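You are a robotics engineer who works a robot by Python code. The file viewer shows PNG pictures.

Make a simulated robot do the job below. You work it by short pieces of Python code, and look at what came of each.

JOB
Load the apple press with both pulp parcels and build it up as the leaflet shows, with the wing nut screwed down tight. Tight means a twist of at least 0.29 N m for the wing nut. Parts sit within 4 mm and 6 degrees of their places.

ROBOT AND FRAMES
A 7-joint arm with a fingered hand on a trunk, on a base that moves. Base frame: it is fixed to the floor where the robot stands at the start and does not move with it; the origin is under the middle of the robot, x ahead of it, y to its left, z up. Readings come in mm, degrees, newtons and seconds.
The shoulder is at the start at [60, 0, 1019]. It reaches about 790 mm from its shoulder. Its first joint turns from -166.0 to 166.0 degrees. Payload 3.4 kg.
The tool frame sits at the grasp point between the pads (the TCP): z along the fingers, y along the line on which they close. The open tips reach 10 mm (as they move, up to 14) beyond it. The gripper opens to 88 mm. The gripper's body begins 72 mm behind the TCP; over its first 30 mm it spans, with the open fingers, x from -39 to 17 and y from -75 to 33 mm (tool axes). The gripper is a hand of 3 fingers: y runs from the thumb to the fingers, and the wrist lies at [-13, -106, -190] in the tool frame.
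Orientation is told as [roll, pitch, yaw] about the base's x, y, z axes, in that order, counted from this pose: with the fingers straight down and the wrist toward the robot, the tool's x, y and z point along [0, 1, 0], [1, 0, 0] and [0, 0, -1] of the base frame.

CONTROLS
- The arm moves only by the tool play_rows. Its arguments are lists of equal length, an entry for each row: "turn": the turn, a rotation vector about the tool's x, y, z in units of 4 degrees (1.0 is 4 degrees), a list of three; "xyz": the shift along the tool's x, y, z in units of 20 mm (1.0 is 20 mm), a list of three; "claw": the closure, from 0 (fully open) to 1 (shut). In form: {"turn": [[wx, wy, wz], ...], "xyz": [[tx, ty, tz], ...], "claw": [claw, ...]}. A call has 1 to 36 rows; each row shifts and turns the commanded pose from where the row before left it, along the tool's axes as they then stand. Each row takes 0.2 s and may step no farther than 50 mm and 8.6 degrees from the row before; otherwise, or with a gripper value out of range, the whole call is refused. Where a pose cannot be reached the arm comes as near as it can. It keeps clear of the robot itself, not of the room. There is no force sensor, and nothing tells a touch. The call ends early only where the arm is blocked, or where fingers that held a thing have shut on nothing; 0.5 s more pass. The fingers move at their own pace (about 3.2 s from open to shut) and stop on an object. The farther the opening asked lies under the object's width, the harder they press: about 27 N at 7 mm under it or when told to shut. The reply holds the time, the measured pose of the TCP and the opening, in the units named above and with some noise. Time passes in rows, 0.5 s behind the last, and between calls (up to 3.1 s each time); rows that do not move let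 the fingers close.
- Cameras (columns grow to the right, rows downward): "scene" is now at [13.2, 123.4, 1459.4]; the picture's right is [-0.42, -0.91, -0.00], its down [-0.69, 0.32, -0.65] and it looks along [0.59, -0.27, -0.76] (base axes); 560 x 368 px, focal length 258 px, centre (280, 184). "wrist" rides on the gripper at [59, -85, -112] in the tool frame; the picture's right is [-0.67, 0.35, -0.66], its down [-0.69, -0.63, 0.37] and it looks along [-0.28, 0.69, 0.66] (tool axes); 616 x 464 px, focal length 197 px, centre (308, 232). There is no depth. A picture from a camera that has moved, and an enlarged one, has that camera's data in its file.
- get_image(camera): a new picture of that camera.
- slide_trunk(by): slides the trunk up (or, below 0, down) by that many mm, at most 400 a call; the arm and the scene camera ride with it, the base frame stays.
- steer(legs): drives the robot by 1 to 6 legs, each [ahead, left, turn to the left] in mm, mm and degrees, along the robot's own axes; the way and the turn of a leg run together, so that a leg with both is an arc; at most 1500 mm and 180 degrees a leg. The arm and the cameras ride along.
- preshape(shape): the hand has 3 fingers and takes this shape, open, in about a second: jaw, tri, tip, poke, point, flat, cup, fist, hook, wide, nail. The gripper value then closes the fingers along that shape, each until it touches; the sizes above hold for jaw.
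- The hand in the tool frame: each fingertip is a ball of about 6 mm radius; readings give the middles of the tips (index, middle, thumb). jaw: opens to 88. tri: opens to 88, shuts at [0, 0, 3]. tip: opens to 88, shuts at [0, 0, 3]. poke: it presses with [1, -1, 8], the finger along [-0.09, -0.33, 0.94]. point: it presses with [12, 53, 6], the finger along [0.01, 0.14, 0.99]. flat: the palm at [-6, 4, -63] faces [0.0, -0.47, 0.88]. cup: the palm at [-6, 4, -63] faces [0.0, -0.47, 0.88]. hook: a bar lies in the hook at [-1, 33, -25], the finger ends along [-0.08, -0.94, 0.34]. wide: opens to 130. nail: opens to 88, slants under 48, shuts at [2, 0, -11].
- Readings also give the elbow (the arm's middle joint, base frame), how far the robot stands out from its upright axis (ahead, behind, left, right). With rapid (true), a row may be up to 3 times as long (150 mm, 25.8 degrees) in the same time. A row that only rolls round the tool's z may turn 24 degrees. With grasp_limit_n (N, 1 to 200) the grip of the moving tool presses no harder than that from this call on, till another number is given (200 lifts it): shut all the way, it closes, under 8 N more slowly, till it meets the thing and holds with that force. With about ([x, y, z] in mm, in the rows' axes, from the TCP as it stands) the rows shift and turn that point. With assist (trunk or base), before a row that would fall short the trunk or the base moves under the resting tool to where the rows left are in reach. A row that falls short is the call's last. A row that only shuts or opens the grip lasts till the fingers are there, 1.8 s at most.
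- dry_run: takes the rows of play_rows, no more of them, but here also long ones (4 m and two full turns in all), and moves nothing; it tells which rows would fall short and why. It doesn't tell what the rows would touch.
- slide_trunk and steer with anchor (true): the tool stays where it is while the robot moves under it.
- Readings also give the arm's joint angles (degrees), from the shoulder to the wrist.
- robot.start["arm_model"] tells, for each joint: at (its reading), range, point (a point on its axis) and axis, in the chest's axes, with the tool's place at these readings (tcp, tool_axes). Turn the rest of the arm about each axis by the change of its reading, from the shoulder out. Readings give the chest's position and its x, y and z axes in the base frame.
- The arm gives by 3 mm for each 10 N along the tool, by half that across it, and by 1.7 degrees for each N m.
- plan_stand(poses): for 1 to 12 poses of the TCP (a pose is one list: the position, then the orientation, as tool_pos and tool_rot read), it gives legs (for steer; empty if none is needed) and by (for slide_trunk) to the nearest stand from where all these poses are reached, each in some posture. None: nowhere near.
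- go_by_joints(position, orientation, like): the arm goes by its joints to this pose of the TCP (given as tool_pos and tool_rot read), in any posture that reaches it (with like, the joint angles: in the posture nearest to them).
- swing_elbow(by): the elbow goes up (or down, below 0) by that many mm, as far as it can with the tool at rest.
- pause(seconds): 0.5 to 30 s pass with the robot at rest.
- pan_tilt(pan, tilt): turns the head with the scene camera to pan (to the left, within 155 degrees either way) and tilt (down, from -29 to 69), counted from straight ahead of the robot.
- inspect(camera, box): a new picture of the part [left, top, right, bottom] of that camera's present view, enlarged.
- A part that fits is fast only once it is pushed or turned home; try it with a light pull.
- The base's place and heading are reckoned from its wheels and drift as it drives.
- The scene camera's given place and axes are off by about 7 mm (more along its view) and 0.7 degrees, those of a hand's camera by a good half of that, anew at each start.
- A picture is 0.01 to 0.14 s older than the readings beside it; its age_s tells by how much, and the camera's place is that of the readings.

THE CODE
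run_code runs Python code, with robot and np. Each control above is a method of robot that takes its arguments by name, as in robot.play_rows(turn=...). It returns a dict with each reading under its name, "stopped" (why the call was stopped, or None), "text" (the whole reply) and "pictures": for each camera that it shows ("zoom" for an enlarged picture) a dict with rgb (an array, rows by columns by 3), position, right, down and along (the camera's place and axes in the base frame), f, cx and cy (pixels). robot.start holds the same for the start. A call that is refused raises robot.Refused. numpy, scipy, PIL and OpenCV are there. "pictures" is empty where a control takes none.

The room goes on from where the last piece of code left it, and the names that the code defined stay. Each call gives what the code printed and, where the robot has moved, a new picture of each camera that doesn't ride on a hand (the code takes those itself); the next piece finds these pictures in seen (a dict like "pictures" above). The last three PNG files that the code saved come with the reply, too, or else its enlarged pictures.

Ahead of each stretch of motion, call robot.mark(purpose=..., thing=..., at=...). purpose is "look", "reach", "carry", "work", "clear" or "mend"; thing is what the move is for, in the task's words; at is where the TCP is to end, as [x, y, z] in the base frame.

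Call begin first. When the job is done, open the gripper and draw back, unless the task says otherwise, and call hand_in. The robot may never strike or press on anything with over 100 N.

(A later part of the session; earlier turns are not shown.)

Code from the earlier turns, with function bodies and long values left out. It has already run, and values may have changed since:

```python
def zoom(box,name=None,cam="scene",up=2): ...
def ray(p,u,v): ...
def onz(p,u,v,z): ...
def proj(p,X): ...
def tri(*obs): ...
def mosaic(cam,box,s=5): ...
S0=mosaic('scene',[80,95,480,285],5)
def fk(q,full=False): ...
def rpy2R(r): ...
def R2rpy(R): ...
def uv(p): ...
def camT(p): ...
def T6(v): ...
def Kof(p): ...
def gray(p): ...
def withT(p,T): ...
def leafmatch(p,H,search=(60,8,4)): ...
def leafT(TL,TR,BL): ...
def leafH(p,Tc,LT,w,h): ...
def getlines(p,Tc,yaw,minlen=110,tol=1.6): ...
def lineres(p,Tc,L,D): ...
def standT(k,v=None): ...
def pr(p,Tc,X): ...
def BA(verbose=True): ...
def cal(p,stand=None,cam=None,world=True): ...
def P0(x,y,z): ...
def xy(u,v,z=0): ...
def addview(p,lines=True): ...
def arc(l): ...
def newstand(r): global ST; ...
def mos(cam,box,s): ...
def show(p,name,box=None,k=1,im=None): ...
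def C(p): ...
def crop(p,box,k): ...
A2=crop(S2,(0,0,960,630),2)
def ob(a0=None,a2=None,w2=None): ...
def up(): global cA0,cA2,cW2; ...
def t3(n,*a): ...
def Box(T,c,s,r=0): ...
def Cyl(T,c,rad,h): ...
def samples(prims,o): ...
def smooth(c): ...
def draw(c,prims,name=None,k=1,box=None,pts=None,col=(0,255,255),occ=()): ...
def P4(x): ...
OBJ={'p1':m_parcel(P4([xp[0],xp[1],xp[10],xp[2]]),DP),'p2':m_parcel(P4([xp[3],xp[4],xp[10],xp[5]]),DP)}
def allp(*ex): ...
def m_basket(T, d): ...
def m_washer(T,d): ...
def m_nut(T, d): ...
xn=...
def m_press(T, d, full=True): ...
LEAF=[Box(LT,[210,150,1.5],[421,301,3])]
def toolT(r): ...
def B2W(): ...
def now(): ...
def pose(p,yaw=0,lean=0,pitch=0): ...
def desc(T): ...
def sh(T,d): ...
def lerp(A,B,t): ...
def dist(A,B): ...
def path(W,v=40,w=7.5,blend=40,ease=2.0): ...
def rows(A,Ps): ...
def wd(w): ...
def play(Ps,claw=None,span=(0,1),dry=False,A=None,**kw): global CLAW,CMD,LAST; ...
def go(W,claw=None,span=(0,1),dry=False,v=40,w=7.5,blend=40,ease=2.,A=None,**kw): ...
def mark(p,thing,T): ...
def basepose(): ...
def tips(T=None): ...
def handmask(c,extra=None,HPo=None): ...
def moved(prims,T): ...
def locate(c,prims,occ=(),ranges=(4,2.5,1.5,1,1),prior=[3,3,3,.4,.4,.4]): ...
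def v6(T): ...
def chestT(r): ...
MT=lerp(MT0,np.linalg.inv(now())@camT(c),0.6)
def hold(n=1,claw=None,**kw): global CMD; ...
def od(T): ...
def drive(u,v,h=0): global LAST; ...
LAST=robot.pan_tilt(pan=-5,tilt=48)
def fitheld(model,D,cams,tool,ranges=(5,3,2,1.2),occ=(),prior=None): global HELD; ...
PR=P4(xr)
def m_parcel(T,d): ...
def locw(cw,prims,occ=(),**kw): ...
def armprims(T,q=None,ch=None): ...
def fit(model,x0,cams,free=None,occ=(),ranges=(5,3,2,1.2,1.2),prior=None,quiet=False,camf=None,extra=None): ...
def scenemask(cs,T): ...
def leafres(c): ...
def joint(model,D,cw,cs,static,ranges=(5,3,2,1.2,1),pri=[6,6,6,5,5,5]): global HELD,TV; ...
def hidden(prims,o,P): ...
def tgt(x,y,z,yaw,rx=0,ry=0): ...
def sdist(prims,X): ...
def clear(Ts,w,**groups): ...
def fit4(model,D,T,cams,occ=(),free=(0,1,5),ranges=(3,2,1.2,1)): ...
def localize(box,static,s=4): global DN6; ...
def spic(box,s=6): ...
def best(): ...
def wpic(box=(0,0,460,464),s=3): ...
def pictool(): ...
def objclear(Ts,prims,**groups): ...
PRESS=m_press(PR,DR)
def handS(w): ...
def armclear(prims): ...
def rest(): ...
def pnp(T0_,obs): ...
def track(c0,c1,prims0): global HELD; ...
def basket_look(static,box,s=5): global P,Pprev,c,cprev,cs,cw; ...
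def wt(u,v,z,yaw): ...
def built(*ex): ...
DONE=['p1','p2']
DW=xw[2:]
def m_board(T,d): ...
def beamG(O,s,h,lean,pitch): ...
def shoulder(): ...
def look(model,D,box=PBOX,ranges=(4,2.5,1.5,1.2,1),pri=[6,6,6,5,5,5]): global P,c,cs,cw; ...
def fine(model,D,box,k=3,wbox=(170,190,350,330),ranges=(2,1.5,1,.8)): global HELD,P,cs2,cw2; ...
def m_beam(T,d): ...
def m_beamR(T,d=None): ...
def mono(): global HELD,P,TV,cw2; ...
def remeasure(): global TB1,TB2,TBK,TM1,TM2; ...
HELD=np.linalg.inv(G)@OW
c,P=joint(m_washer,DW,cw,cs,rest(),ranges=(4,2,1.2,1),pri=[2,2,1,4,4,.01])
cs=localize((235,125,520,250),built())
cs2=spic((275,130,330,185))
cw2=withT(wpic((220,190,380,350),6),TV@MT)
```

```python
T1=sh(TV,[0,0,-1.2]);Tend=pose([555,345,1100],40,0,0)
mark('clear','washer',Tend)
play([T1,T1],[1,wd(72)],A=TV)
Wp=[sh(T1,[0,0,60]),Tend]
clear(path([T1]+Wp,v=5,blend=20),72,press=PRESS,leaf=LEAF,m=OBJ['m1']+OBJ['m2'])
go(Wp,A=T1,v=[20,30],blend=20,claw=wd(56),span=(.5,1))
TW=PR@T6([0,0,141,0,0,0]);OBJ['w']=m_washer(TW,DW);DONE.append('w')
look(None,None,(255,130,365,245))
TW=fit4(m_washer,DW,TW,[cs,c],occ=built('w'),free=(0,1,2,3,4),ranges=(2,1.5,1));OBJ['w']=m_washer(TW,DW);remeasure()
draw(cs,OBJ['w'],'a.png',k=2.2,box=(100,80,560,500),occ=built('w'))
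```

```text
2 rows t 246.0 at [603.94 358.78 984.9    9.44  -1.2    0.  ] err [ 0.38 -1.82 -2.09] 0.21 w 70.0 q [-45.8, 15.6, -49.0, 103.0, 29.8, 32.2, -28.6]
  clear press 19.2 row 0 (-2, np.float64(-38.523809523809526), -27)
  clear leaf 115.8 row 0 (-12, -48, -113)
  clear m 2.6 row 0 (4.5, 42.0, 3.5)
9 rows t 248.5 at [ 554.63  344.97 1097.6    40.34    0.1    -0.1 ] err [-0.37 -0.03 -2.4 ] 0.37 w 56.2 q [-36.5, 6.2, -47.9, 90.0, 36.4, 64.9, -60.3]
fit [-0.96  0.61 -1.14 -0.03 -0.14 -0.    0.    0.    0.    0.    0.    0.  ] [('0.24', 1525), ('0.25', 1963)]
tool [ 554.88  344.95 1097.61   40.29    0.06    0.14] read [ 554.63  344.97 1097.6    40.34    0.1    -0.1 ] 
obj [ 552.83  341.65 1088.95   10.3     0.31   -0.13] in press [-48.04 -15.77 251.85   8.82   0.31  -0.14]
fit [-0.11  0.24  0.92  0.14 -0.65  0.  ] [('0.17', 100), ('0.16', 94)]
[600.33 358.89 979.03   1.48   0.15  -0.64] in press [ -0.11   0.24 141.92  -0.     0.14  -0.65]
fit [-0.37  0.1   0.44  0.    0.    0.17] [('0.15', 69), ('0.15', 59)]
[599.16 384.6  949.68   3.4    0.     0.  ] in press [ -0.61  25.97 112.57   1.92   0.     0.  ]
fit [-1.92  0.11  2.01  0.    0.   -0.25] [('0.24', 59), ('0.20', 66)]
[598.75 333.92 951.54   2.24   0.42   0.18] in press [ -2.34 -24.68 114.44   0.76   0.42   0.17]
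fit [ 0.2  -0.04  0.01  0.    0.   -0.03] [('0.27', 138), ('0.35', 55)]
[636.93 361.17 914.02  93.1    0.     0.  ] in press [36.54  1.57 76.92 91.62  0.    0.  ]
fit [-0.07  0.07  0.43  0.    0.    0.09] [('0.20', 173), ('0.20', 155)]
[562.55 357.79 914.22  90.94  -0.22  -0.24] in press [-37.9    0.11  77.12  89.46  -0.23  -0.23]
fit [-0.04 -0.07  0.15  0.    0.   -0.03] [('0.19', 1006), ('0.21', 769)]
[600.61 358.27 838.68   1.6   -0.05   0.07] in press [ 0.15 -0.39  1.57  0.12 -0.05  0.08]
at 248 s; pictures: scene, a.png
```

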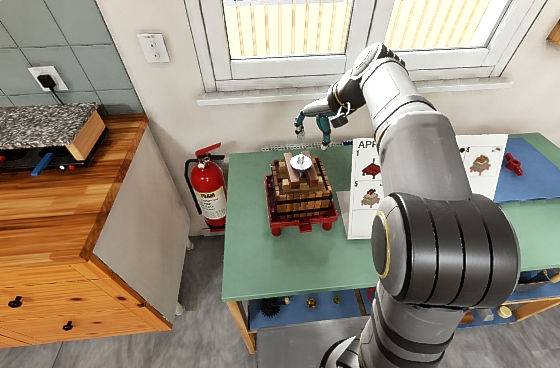

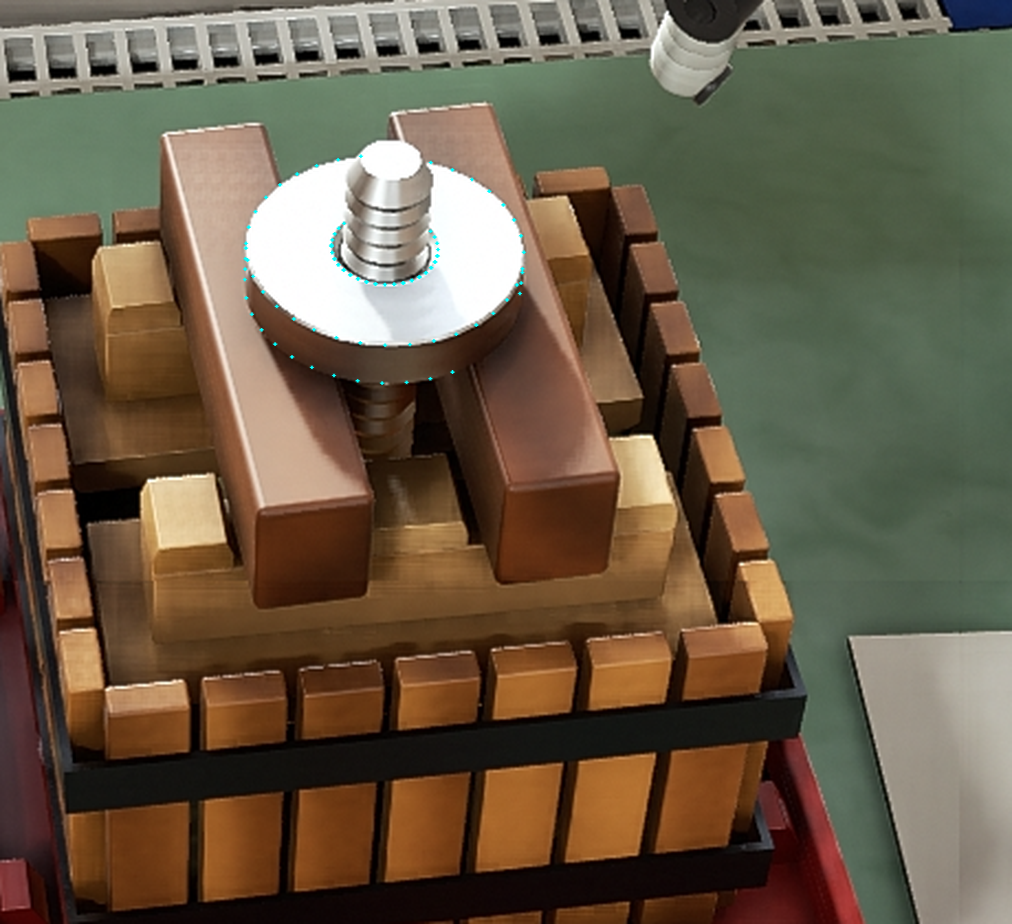

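```python
import inspect as _i
r=robot.get_image(camera='scene');show(r['pictures']['scene'],'a.png',k=2)
r=robot.get_image(camera='wrist');show(r['pictures']['wrist'],'b.png',k=2)
print(r['text']);print(PRESS)
import os;print(os.listdir('.'))
```

```text
taken
[('b', array([[  1.  ,  -0.03,   0.  , 600.45],
       [  0.03,   1.  ,   0.  , 358.66],
       [  0.  ,   0.  ,   1.  , 834.1 ],
       [  0.  ,   0.  ,   0.  ,   1.  ]]), array([100.19, 100.19,   3.  ]), 0), ('b', array([[  1.  ,  -0.03,   0.  , 697.62],
       [  0.03,   1.  ,   0.  , 361.17],
       [  0.  ,   0.  ,   1.  , 844.82],
       [  0.  ,   0.  ,   0.  ,   1.  ]]), array([  2.99, 100.19,   7.71]), 0), ('b', array([[  1.  ,  -0.03,   0.  , 687.71],
       [  0.03,   1.  ,   0.  , 310.74],
       [  0.  ,   0.  ,   1.  , 840.6 ],
       [  0.  ,   0.  ,   0.  ,   1.  ]]), array([6.  , 6.76, 3.5 ]), 0), ('b', array([[  1.  ,  -0.03,   0.  , 685.12],
       [  0.03,   1.  ,   0.  , 411.02],
       [  0.  ,   0.  ,   1.  , 840.6 ],
       [  0.  ,   0.  ,   0.  ,   1.  ]]), array([6.  , 6.76, 3.5 ]), 0), ('b', array([[ -0.03,  -1.  ,   0.  , 597.93],
       [  1.  ,  -0.03,   0.  , 455.83],
       [  0.  ,   0.  ,   1.  , 844.82],
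       [  0.  ,   0.  ,   0.  ,   1.  ]]), array([  2.99, 100.19,   7.71]), 0), ('b', array([[ -0.03,  -1.  ,   0.  , 648.36],
       [  1.  ,  -0.03,   0.  , 445.92],
       [  0.  ,   0.  ,   1.  , 840.6 ],
       [  0.  ,   0.  ,   0.  ,   1.  ]]), array([6.  , 6.76, 3.5 ]), 0), ('b', array([[ -0.03,  -1.  ,   0.  , 548.08],
       [  1.  ,  -0.03,   0.  , 443.33],
       [  0.  ,   0.  ,   1.  , 840.6 ],
       [  0.  ,   0.  ,   0.  ,   1.  ]]), array([6.  , 6.76, 3.5 ]), 0), ('b', array([[ -1.  ,   0.03,   0.  , 501.8 ],
       [ -0.03,  -1.  ,   0.  , 413.22],
       [  0.  ,   0.  ,   1.  , 844.82],
       [  0.  ,   0.  ,   0.  ,   1.  ]]), array([ 2.99, 43.1 ,  7.71]), 0), ('b', array([[ -1.  ,   0.03,   0.  , 504.75],
       [ -0.03,  -1.  ,   0.  , 299.06],
       [  0.  ,   0.  ,   1.  , 844.82],
       [  0.  ,   0.  ,   0.  ,   1.  ]]), array([ 2.99, 43.1 ,  7.71]), 0), ('b', array([[ -1.  ,   0.03,   0.  , 513.18],
       [ -0.03,  -1.  ,   0.  , 406.57],
       [  0.  ,   0.  ,   1.  , 840.6 ],
       [  0.  ,   0.  ,   0.  ,   1.  ]]), array([6.  , 6.76, 3.5 ]), 0), ('b', array([[ -1.  ,   0.03,   0.  , 515.77],
       [ -0.03,  -1.  ,   0.  , 306.29],
       [  0.  ,   0.  ,   1.  , 840.6 ],
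       [  0.  ,   0.  ,   0.  ,   1.  ]]), array([6.  , 6.76, 3.5 ]), 0), ('b', array([[  0.03,   1.  ,   0.  , 602.96],
       [ -1.  ,   0.03,   0.  , 261.48],
       [  0.  ,   0.  ,   1.  , 844.82],
       [  0.  ,   0.  ,   0.  ,   1.  ]]), array([  2.99, 100.19,   7.71]), 0), ('b', array([[  0.03,   1.  ,   0.  , 552.53],
       [ -1.  ,   0.03,   0.  , 271.39],
       [  0.  ,   0.  ,   1.  , 840.6 ],
       [  0.  ,   0.  ,   0.  ,   1.  ]]), array([6.  , 6.76, 3.5 ]), 0), ('b', array([[  0.03,   1.  ,   0.  , 652.81],
       [ -1.  ,   0.03,   0.  , 273.98],
       [  0.  ,   0.  ,   1.  , 840.6 ],
       [  0.  ,   0.  ,   0.  ,   1.  ]]), array([6.  , 6.76, 3.5 ]), 0), ('b', array([[  1.  ,  -0.03,   0.  , 600.45],
       [  0.03,   1.  ,   0.  , 358.66],
       [  0.  ,   0.  ,   1.  , 841.1 ],
       [  0.  ,   0.  ,   0.  ,   1.  ]]), array([ 8.73, 62.14,  4.  ]), 0), ('b', array([[  1.  ,  -0.03,   0.  , 600.45],
       [  0.03,   1.  ,   0.  , 358.66],
       [  0.  ,   0.  ,   1.  , 855.11],
       [  0.  ,   0.  ,   0.  ,   1.  ]]), array([ 6.08, 62.14,  0.5 ]), 0), ('c', array([[  1.  ,  -0.03,   0.  , 600.45],
       [  0.03,   1.  ,   0.  , 358.66],
       [  0.  ,   0.  ,   1.  , 932.01],
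       [  0.  ,   0.  ,   0.  ,   1.  ]]), np.float64(8.917230568985127), np.float64(76.39812885837829)), ('c', array([[   1.  ,   -0.03,    0.  ,  600.45],
       [   0.03,    1.  ,    0.  ,  358.66],
       [   0.  ,    0.  ,    1.  , 1014.4 ],
       [   0.  ,    0.  ,    0.  ,    1.  ]]), np.float64(5.5), 0.005)]
['now.json', '.link', '.new', 'a.png', '.mark', 'c.png', '.shown', 'v0.pkl', 'printed.txt', 'pics', 'b.png']
at 248 s; pictures: a.png, b.png
```

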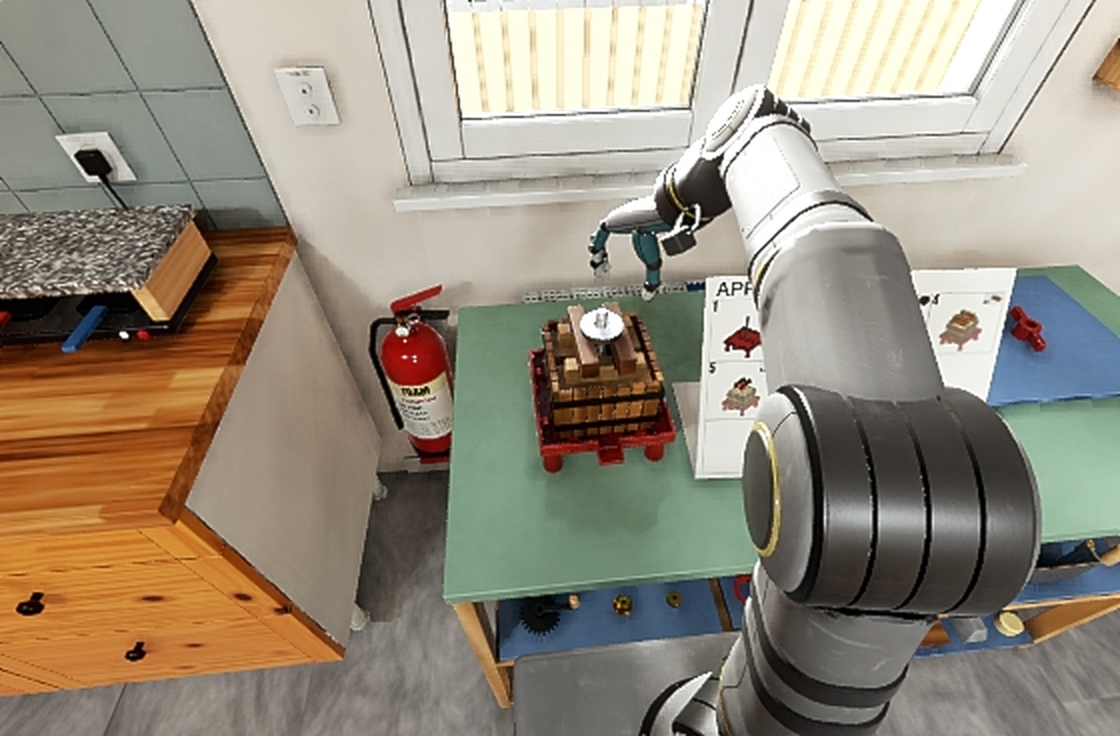

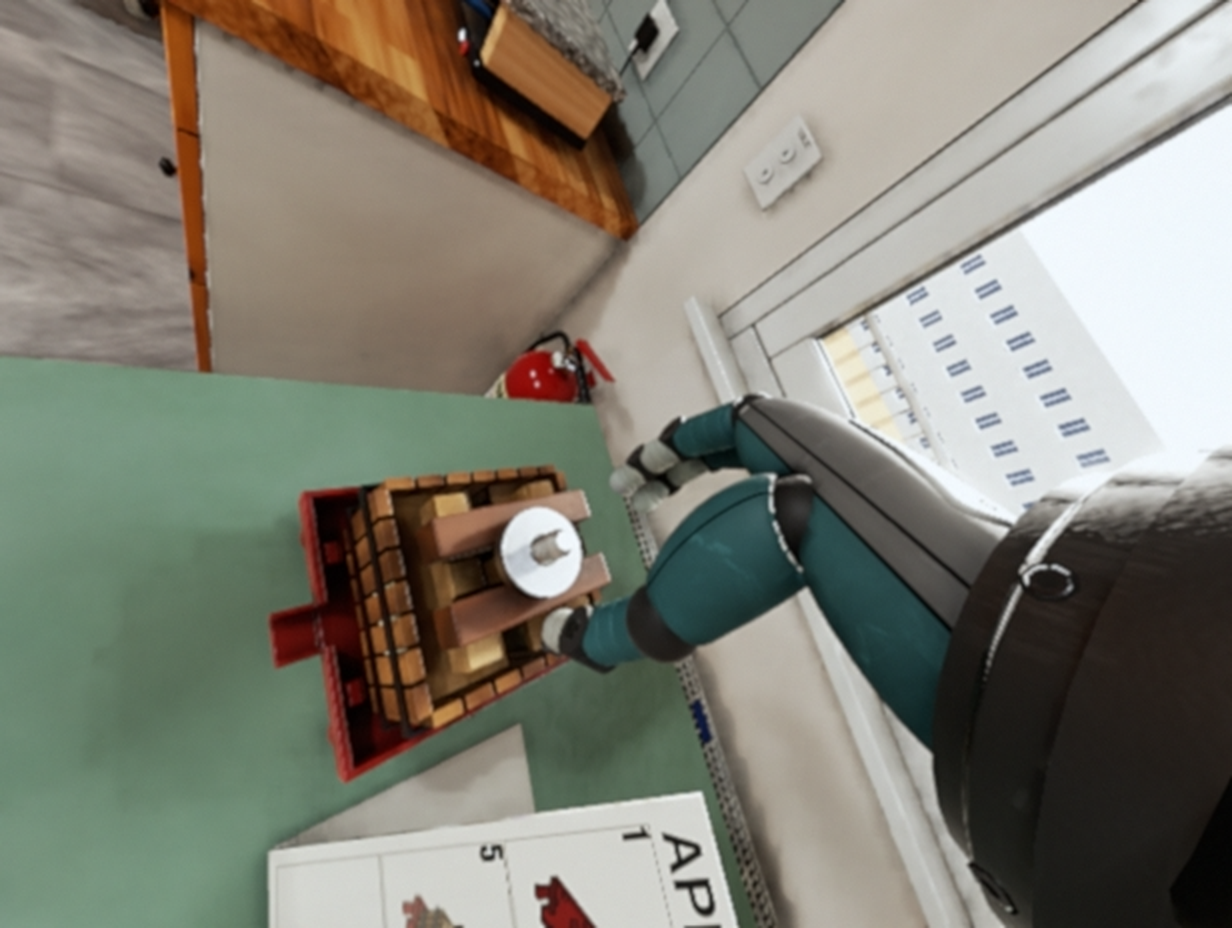

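```python
show(S0,'a.png')
show(A2,'b.png',k=.6)
```

```text
at 248 s; pictures: a.png, b.png
```

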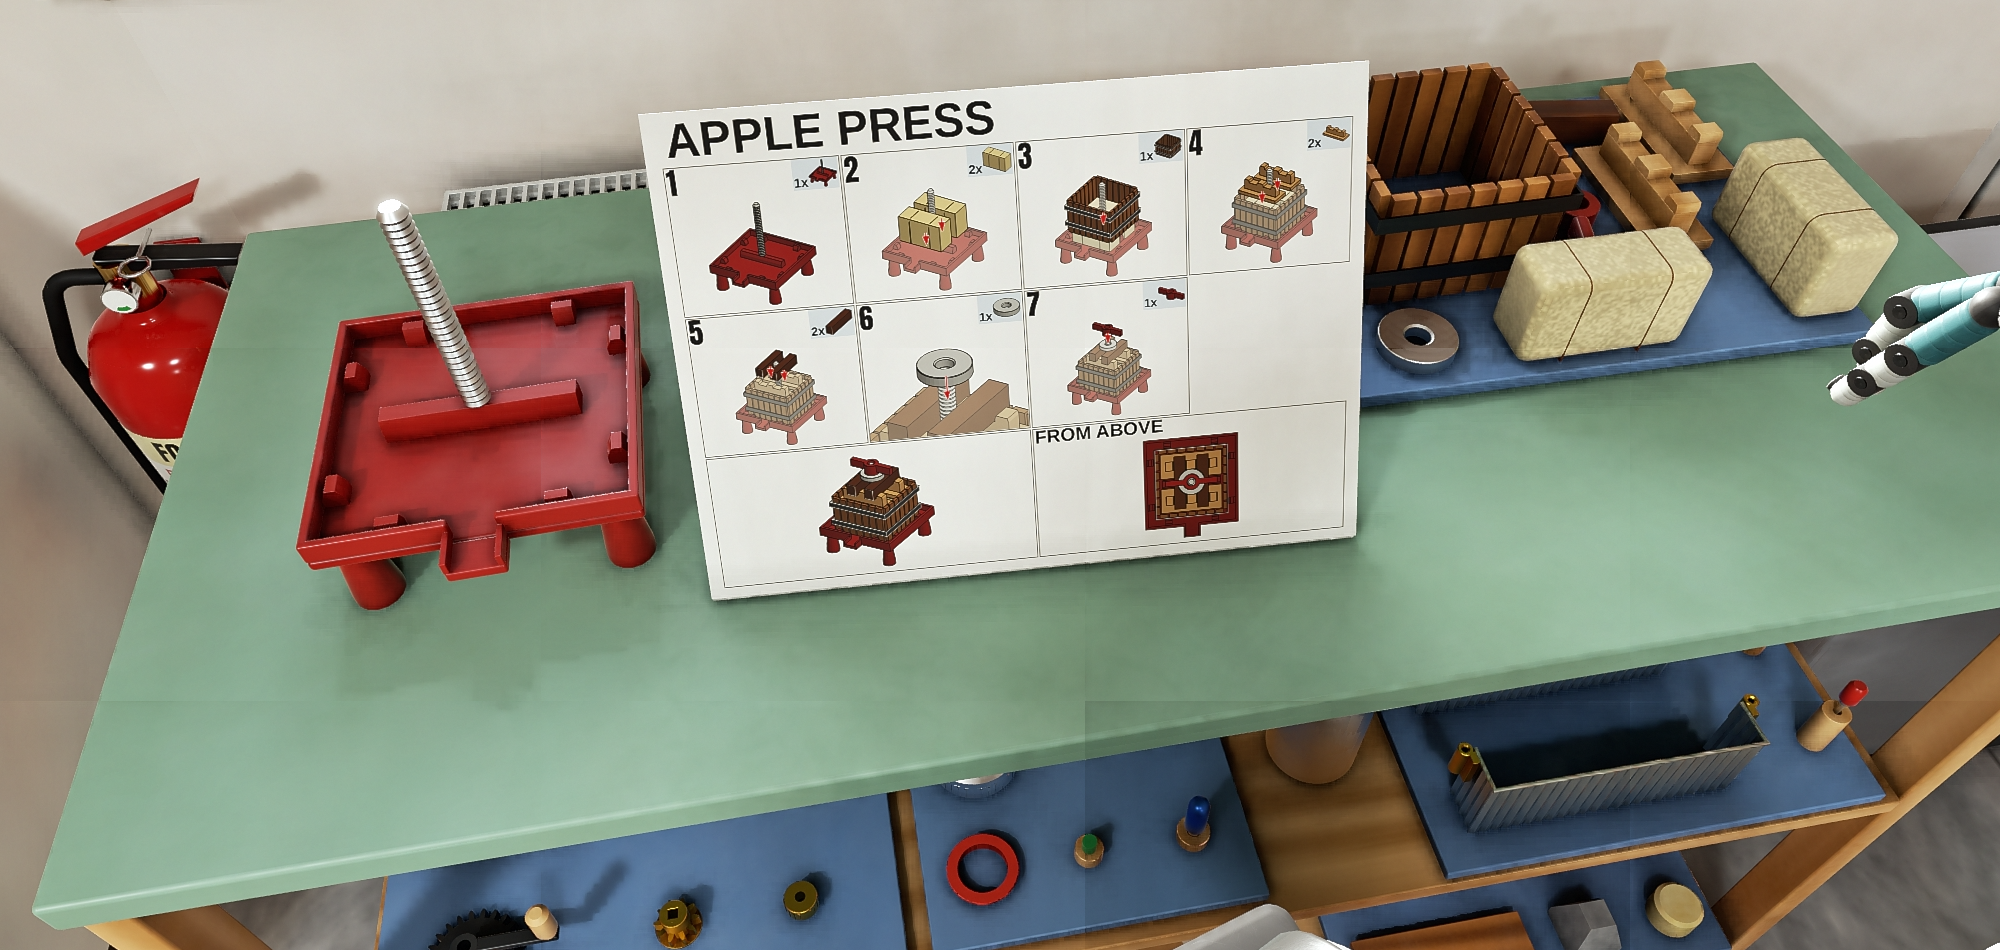

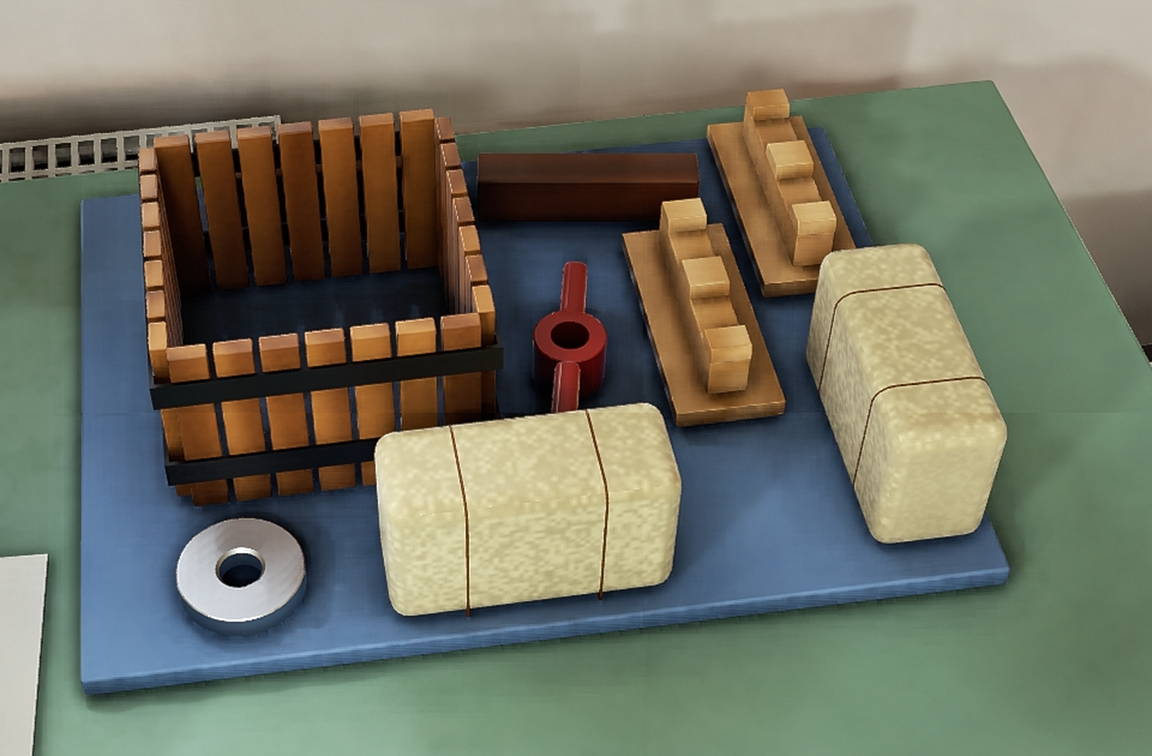

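```python
show(S0,'a.png',box=(1030,270,1200,420),k=6)
show(S0,'b.png',box=(800,440,950,580),k=7)
show(S0,'c.png',box=(1120,420,1260,545),k=7)
```

```text
at 248 s; pictures: a.png, b.png, c.png
```

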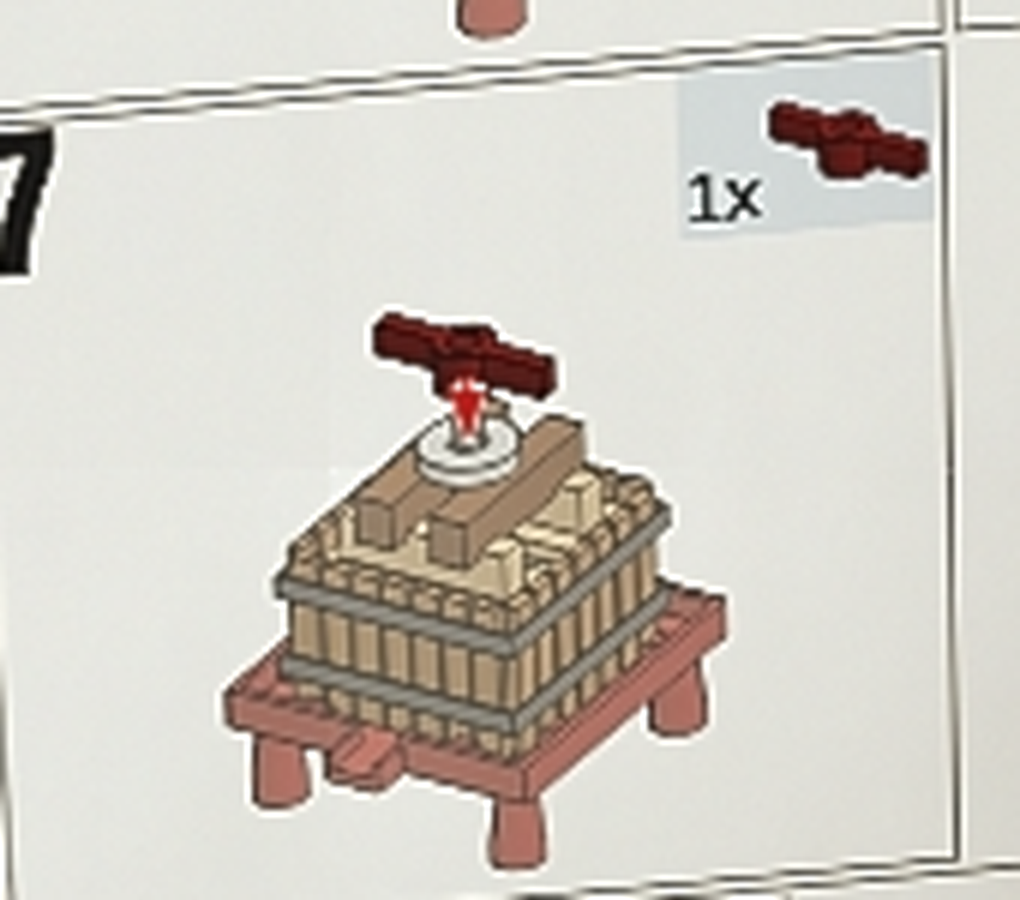

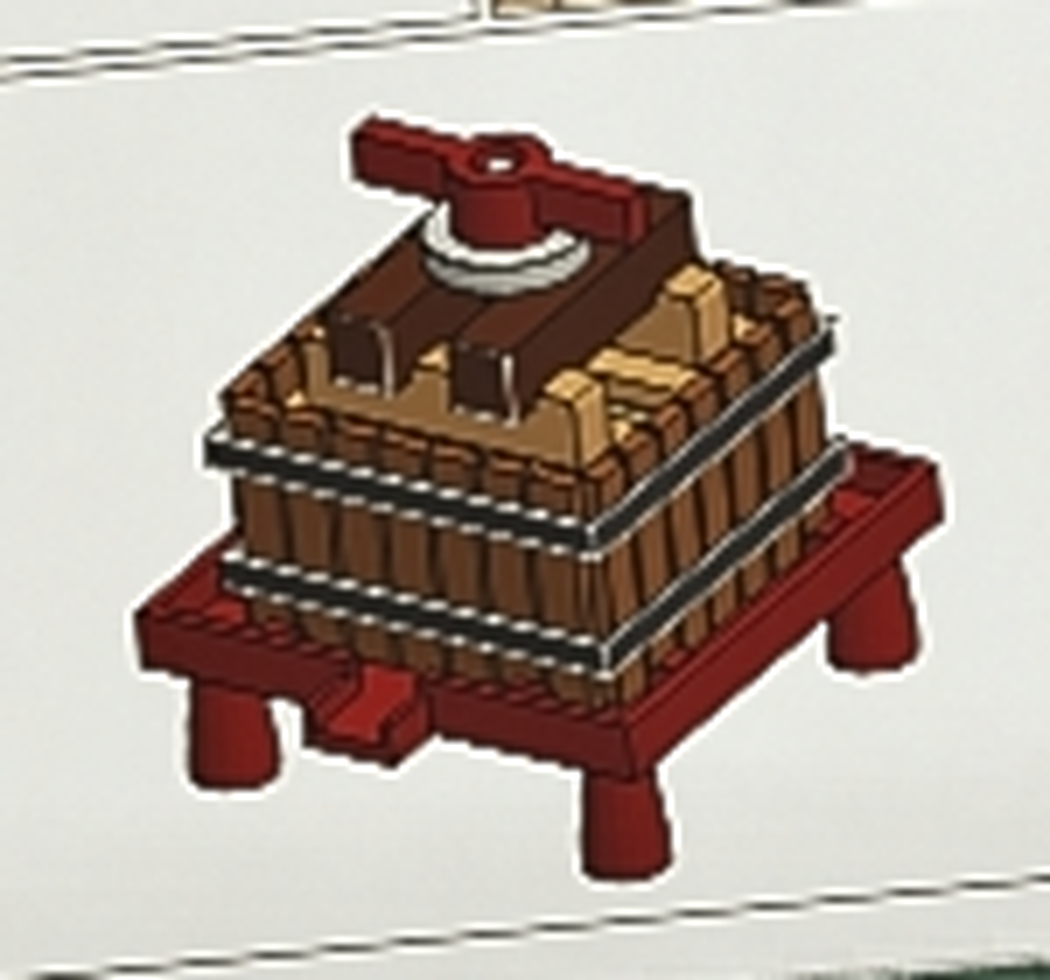

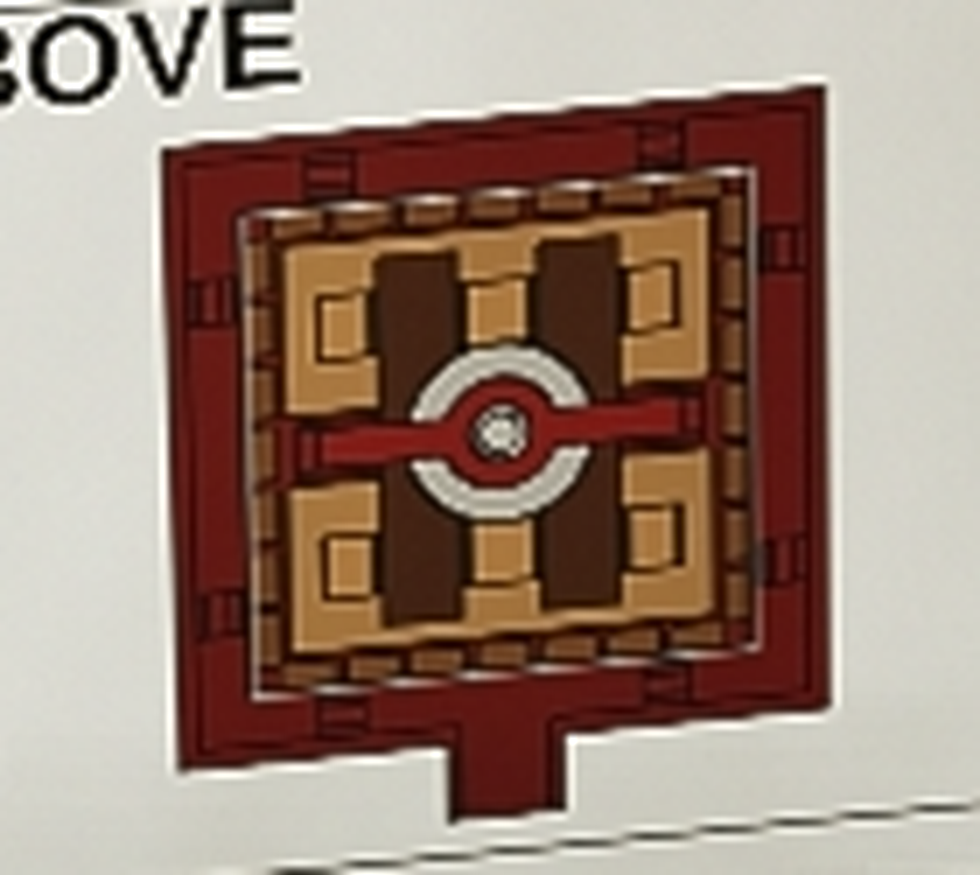

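```python
G=pose([701.2,-468,810],47)@T6([1.6,-.6,0,0,0,0])
mark('reach','wing nut',G)
drive(62,-520,0)
cs=localize((10,130,420,290),rest())
draw(cs,rest(),'a.png')
print(desc(now()),LAST['joint angles'])
```

```text
leg [   4.9  -834.82    0.06] None t 252.9 [  62.78 -523.78   -0.06] [550.0, 273.0, 264.0, 271.0] w 56.2
leaflet pts 159 0.05
fit [-0.18  0.19 -0.02 -0.   -0.08 -0.09  0.    0.   -0.  ] [('0.43', 194)]
stand [ 6.24  1.89  0.28 -0.    0.01  0.02  0.    0.01 -0.  ] [  68.3  -520.32    0.22]
[ 560.9  -484.45 1096.6    40.72    0.1    -0.1 ] [-36.5, 6.2, -47.9, 90.0, 36.4, 64.8, -60.2]
at 253 s; pictures: scene, a.png
```

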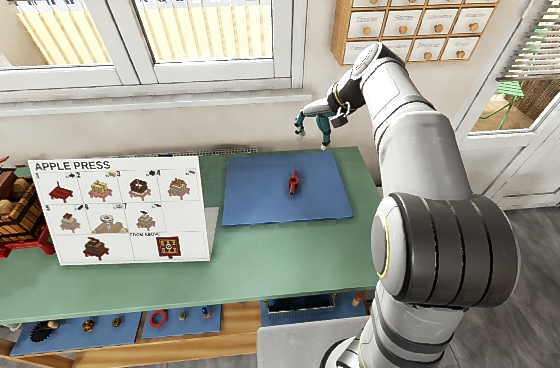

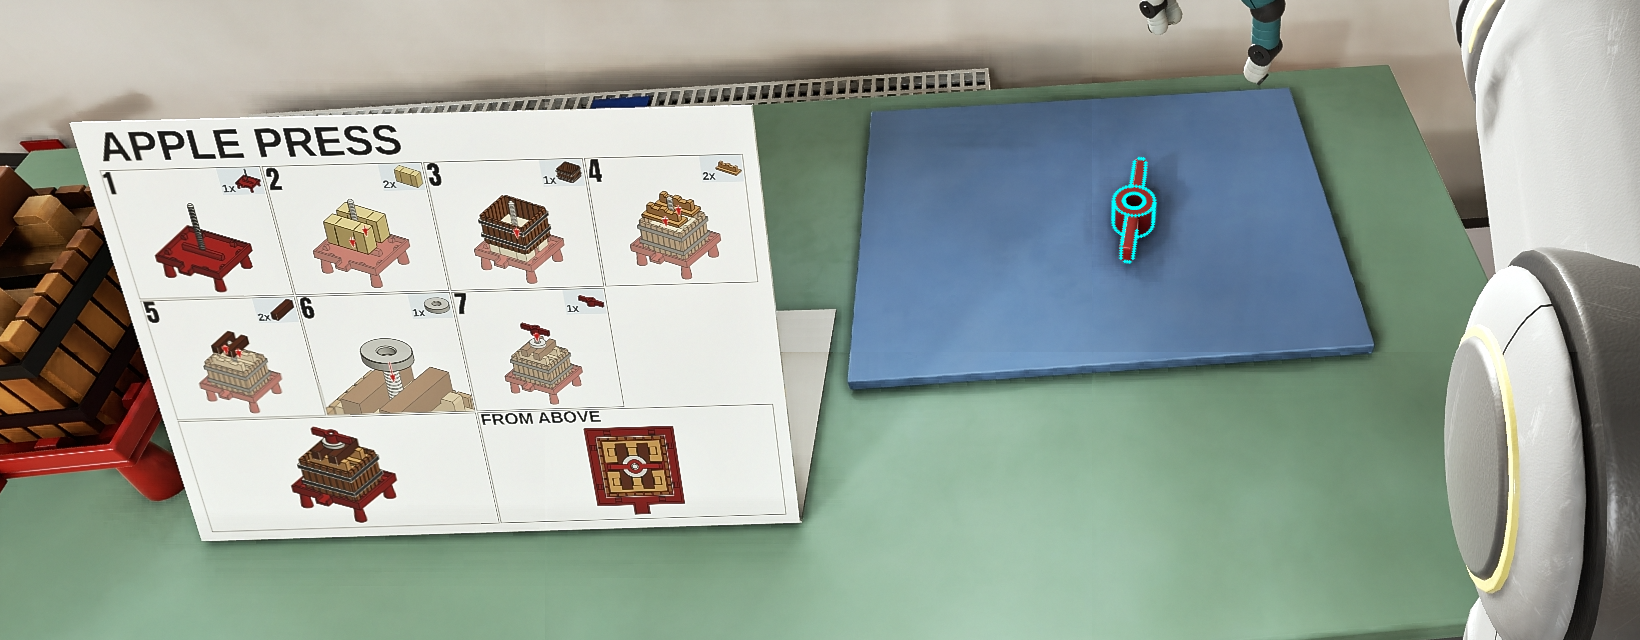

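```python
A=best()
W_=[sh(G,[0,0,90]),sh(G,[0,0,32])]
r=go(W_,A=A,claw=wd(53),dry=True,v=[45,25],blend=50)
clear([sh(G,[0,0,z]) for z in (30,20,10,0)],54,nut=rest())
if 'every row' in r['text']:
    go(W_,A=A,claw=wd(53),v=[45,25],blend=50)
    cw=wpic();cs=spic((250,130,350,220));c,P=joint(None,None,cw,cs,rest())
    draw(c,rest(),'a.png',pts=tips(TV));draw(cs,rest(),'b.png',pts=tips(TV),k=1.5)
```

```text
10 rows: every row is in reach
fingertips at the last pose, as now bent (base frame): [[563.0, -615.0, 839.0], [570.0, -627.0, 839.0], [506.0, -654.0, 840.0]]
  clear nut 8.9 row 2 (4.5, 33.0, 3.5)
10 rows t 255.4 at [ 700.26 -468.22  840.8    47.22    0.1     0.1 ] err [ 0.64 -0.88 -1.2 ] 0.26 w 53.4 q [-13.3, 55.0, -30.1, 68.6, 69.9, 54.1, -87.9]
fit [-0.46  0.61  1.12  0.01 -0.02 -0.1   0.    0.    0.    0.    0.    0.  ] [('0.22', 170), ('0.33', 173)]
tool [ 700.23 -466.93  840.69   47.08   -0.07    0.03] read [ 700.26 -468.22  840.8    47.22    0.1     0.1 ] 
obj [ 698.58 -470.47  832.04   17.09    0.16   -0.11] in press [  76.66 -831.39   -5.06   15.6     0.15   -0.11]
at 255 s; pictures: scene, a.png, b.png
```

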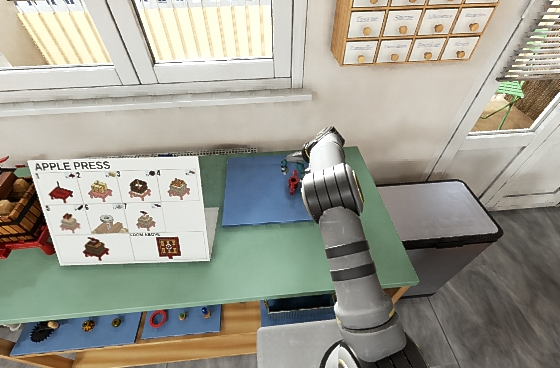

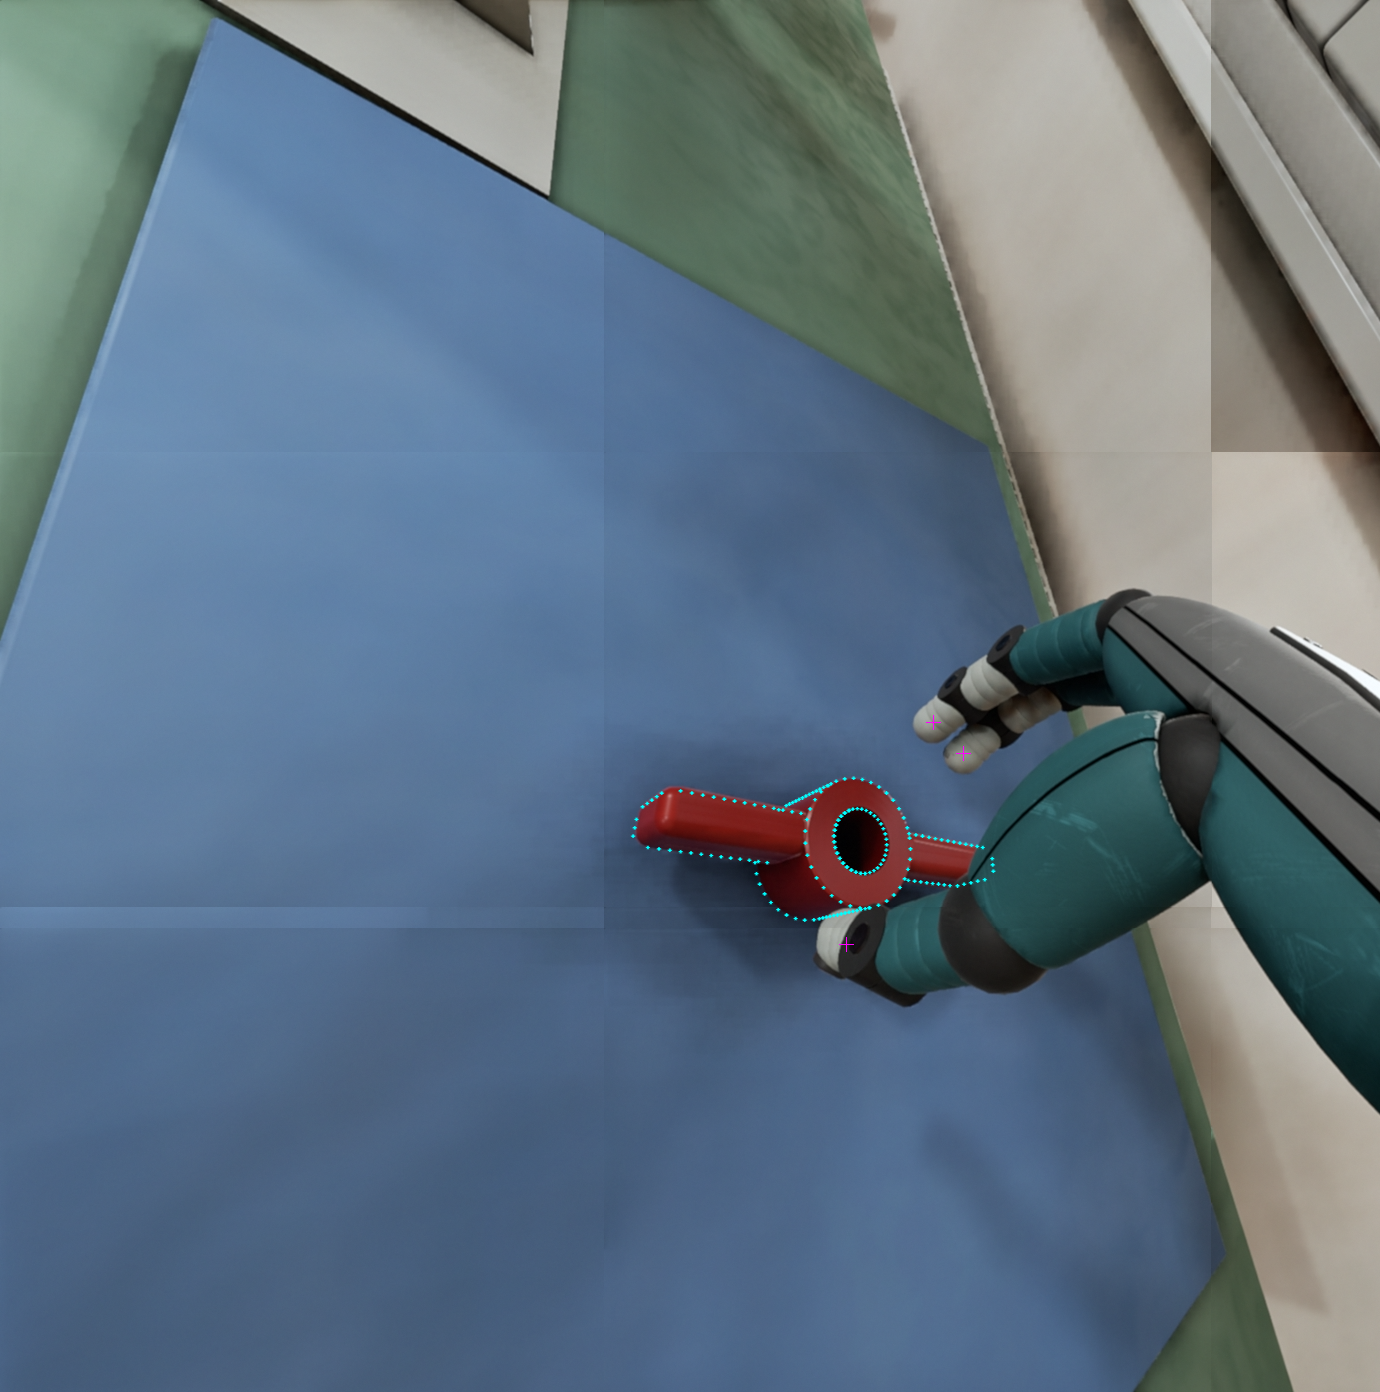

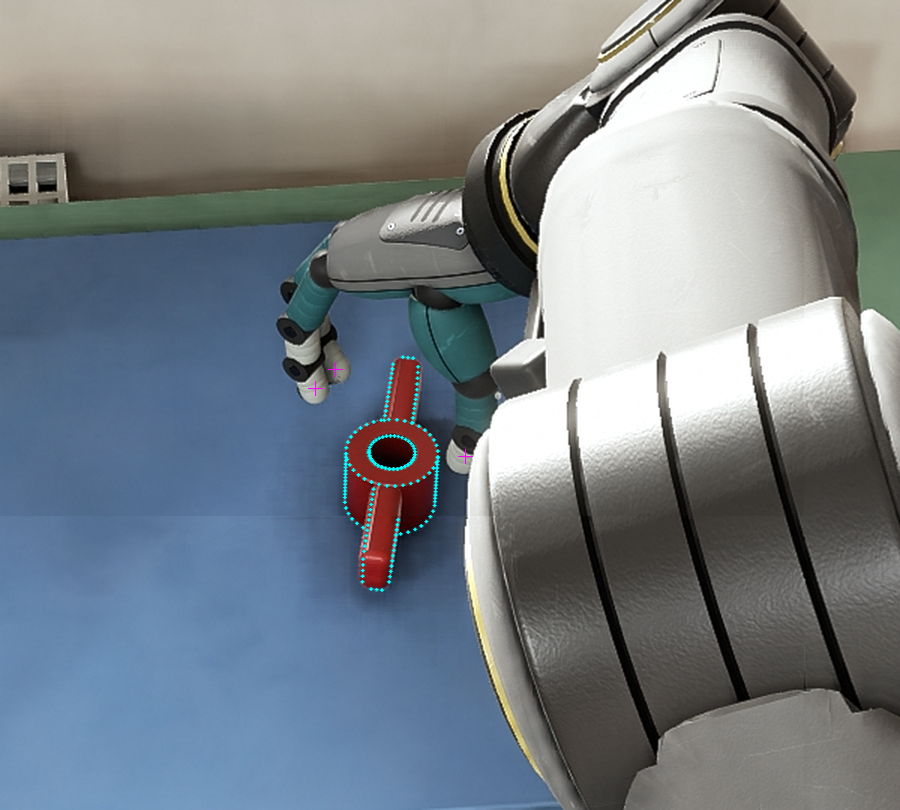

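```python
cw2=withT(wpic((195,235,345,335),6),TV@MT)
def m_nut(T,d):
    # hub r, h, hole r, span, wing t, wing h, wing top below the hub top
    return [Cyl(T,[0,0,d[1]/2],d[0],d[1]),Cyl(T,[0,0,d[1]],d[2],.01)]+[Box(T,[s*(d[3]/2+12)/2,0,d[1]-d[6]-d[5]/2],[d[3]/2-12,d[4],d[5]],2) for s in(-1,1)]
x0=np.r_[xn,0]
x=fit(lambda x:m_nut(P4(x),x[4:]),x0,[cw2,cs],ranges=(2,1.5,1,1))
draw(cw2,m_nut(P4(x),x[4:]),'a.png',k=1.5);draw(cw2,[],'b.png',k=1.5);draw(cs,m_nut(P4(x),x[4:]),'c.png',k=4,box=(180,210,340,420))
```

```text
fit [ 701.16 -467.97  790.51  -13.97   17.64   27.99    9.4   107.73   11.11   18.94    0.98] [('0.07', 173), ('0.20', 171)]
at 255 s; pictures: a.png, b.png, c.png
```

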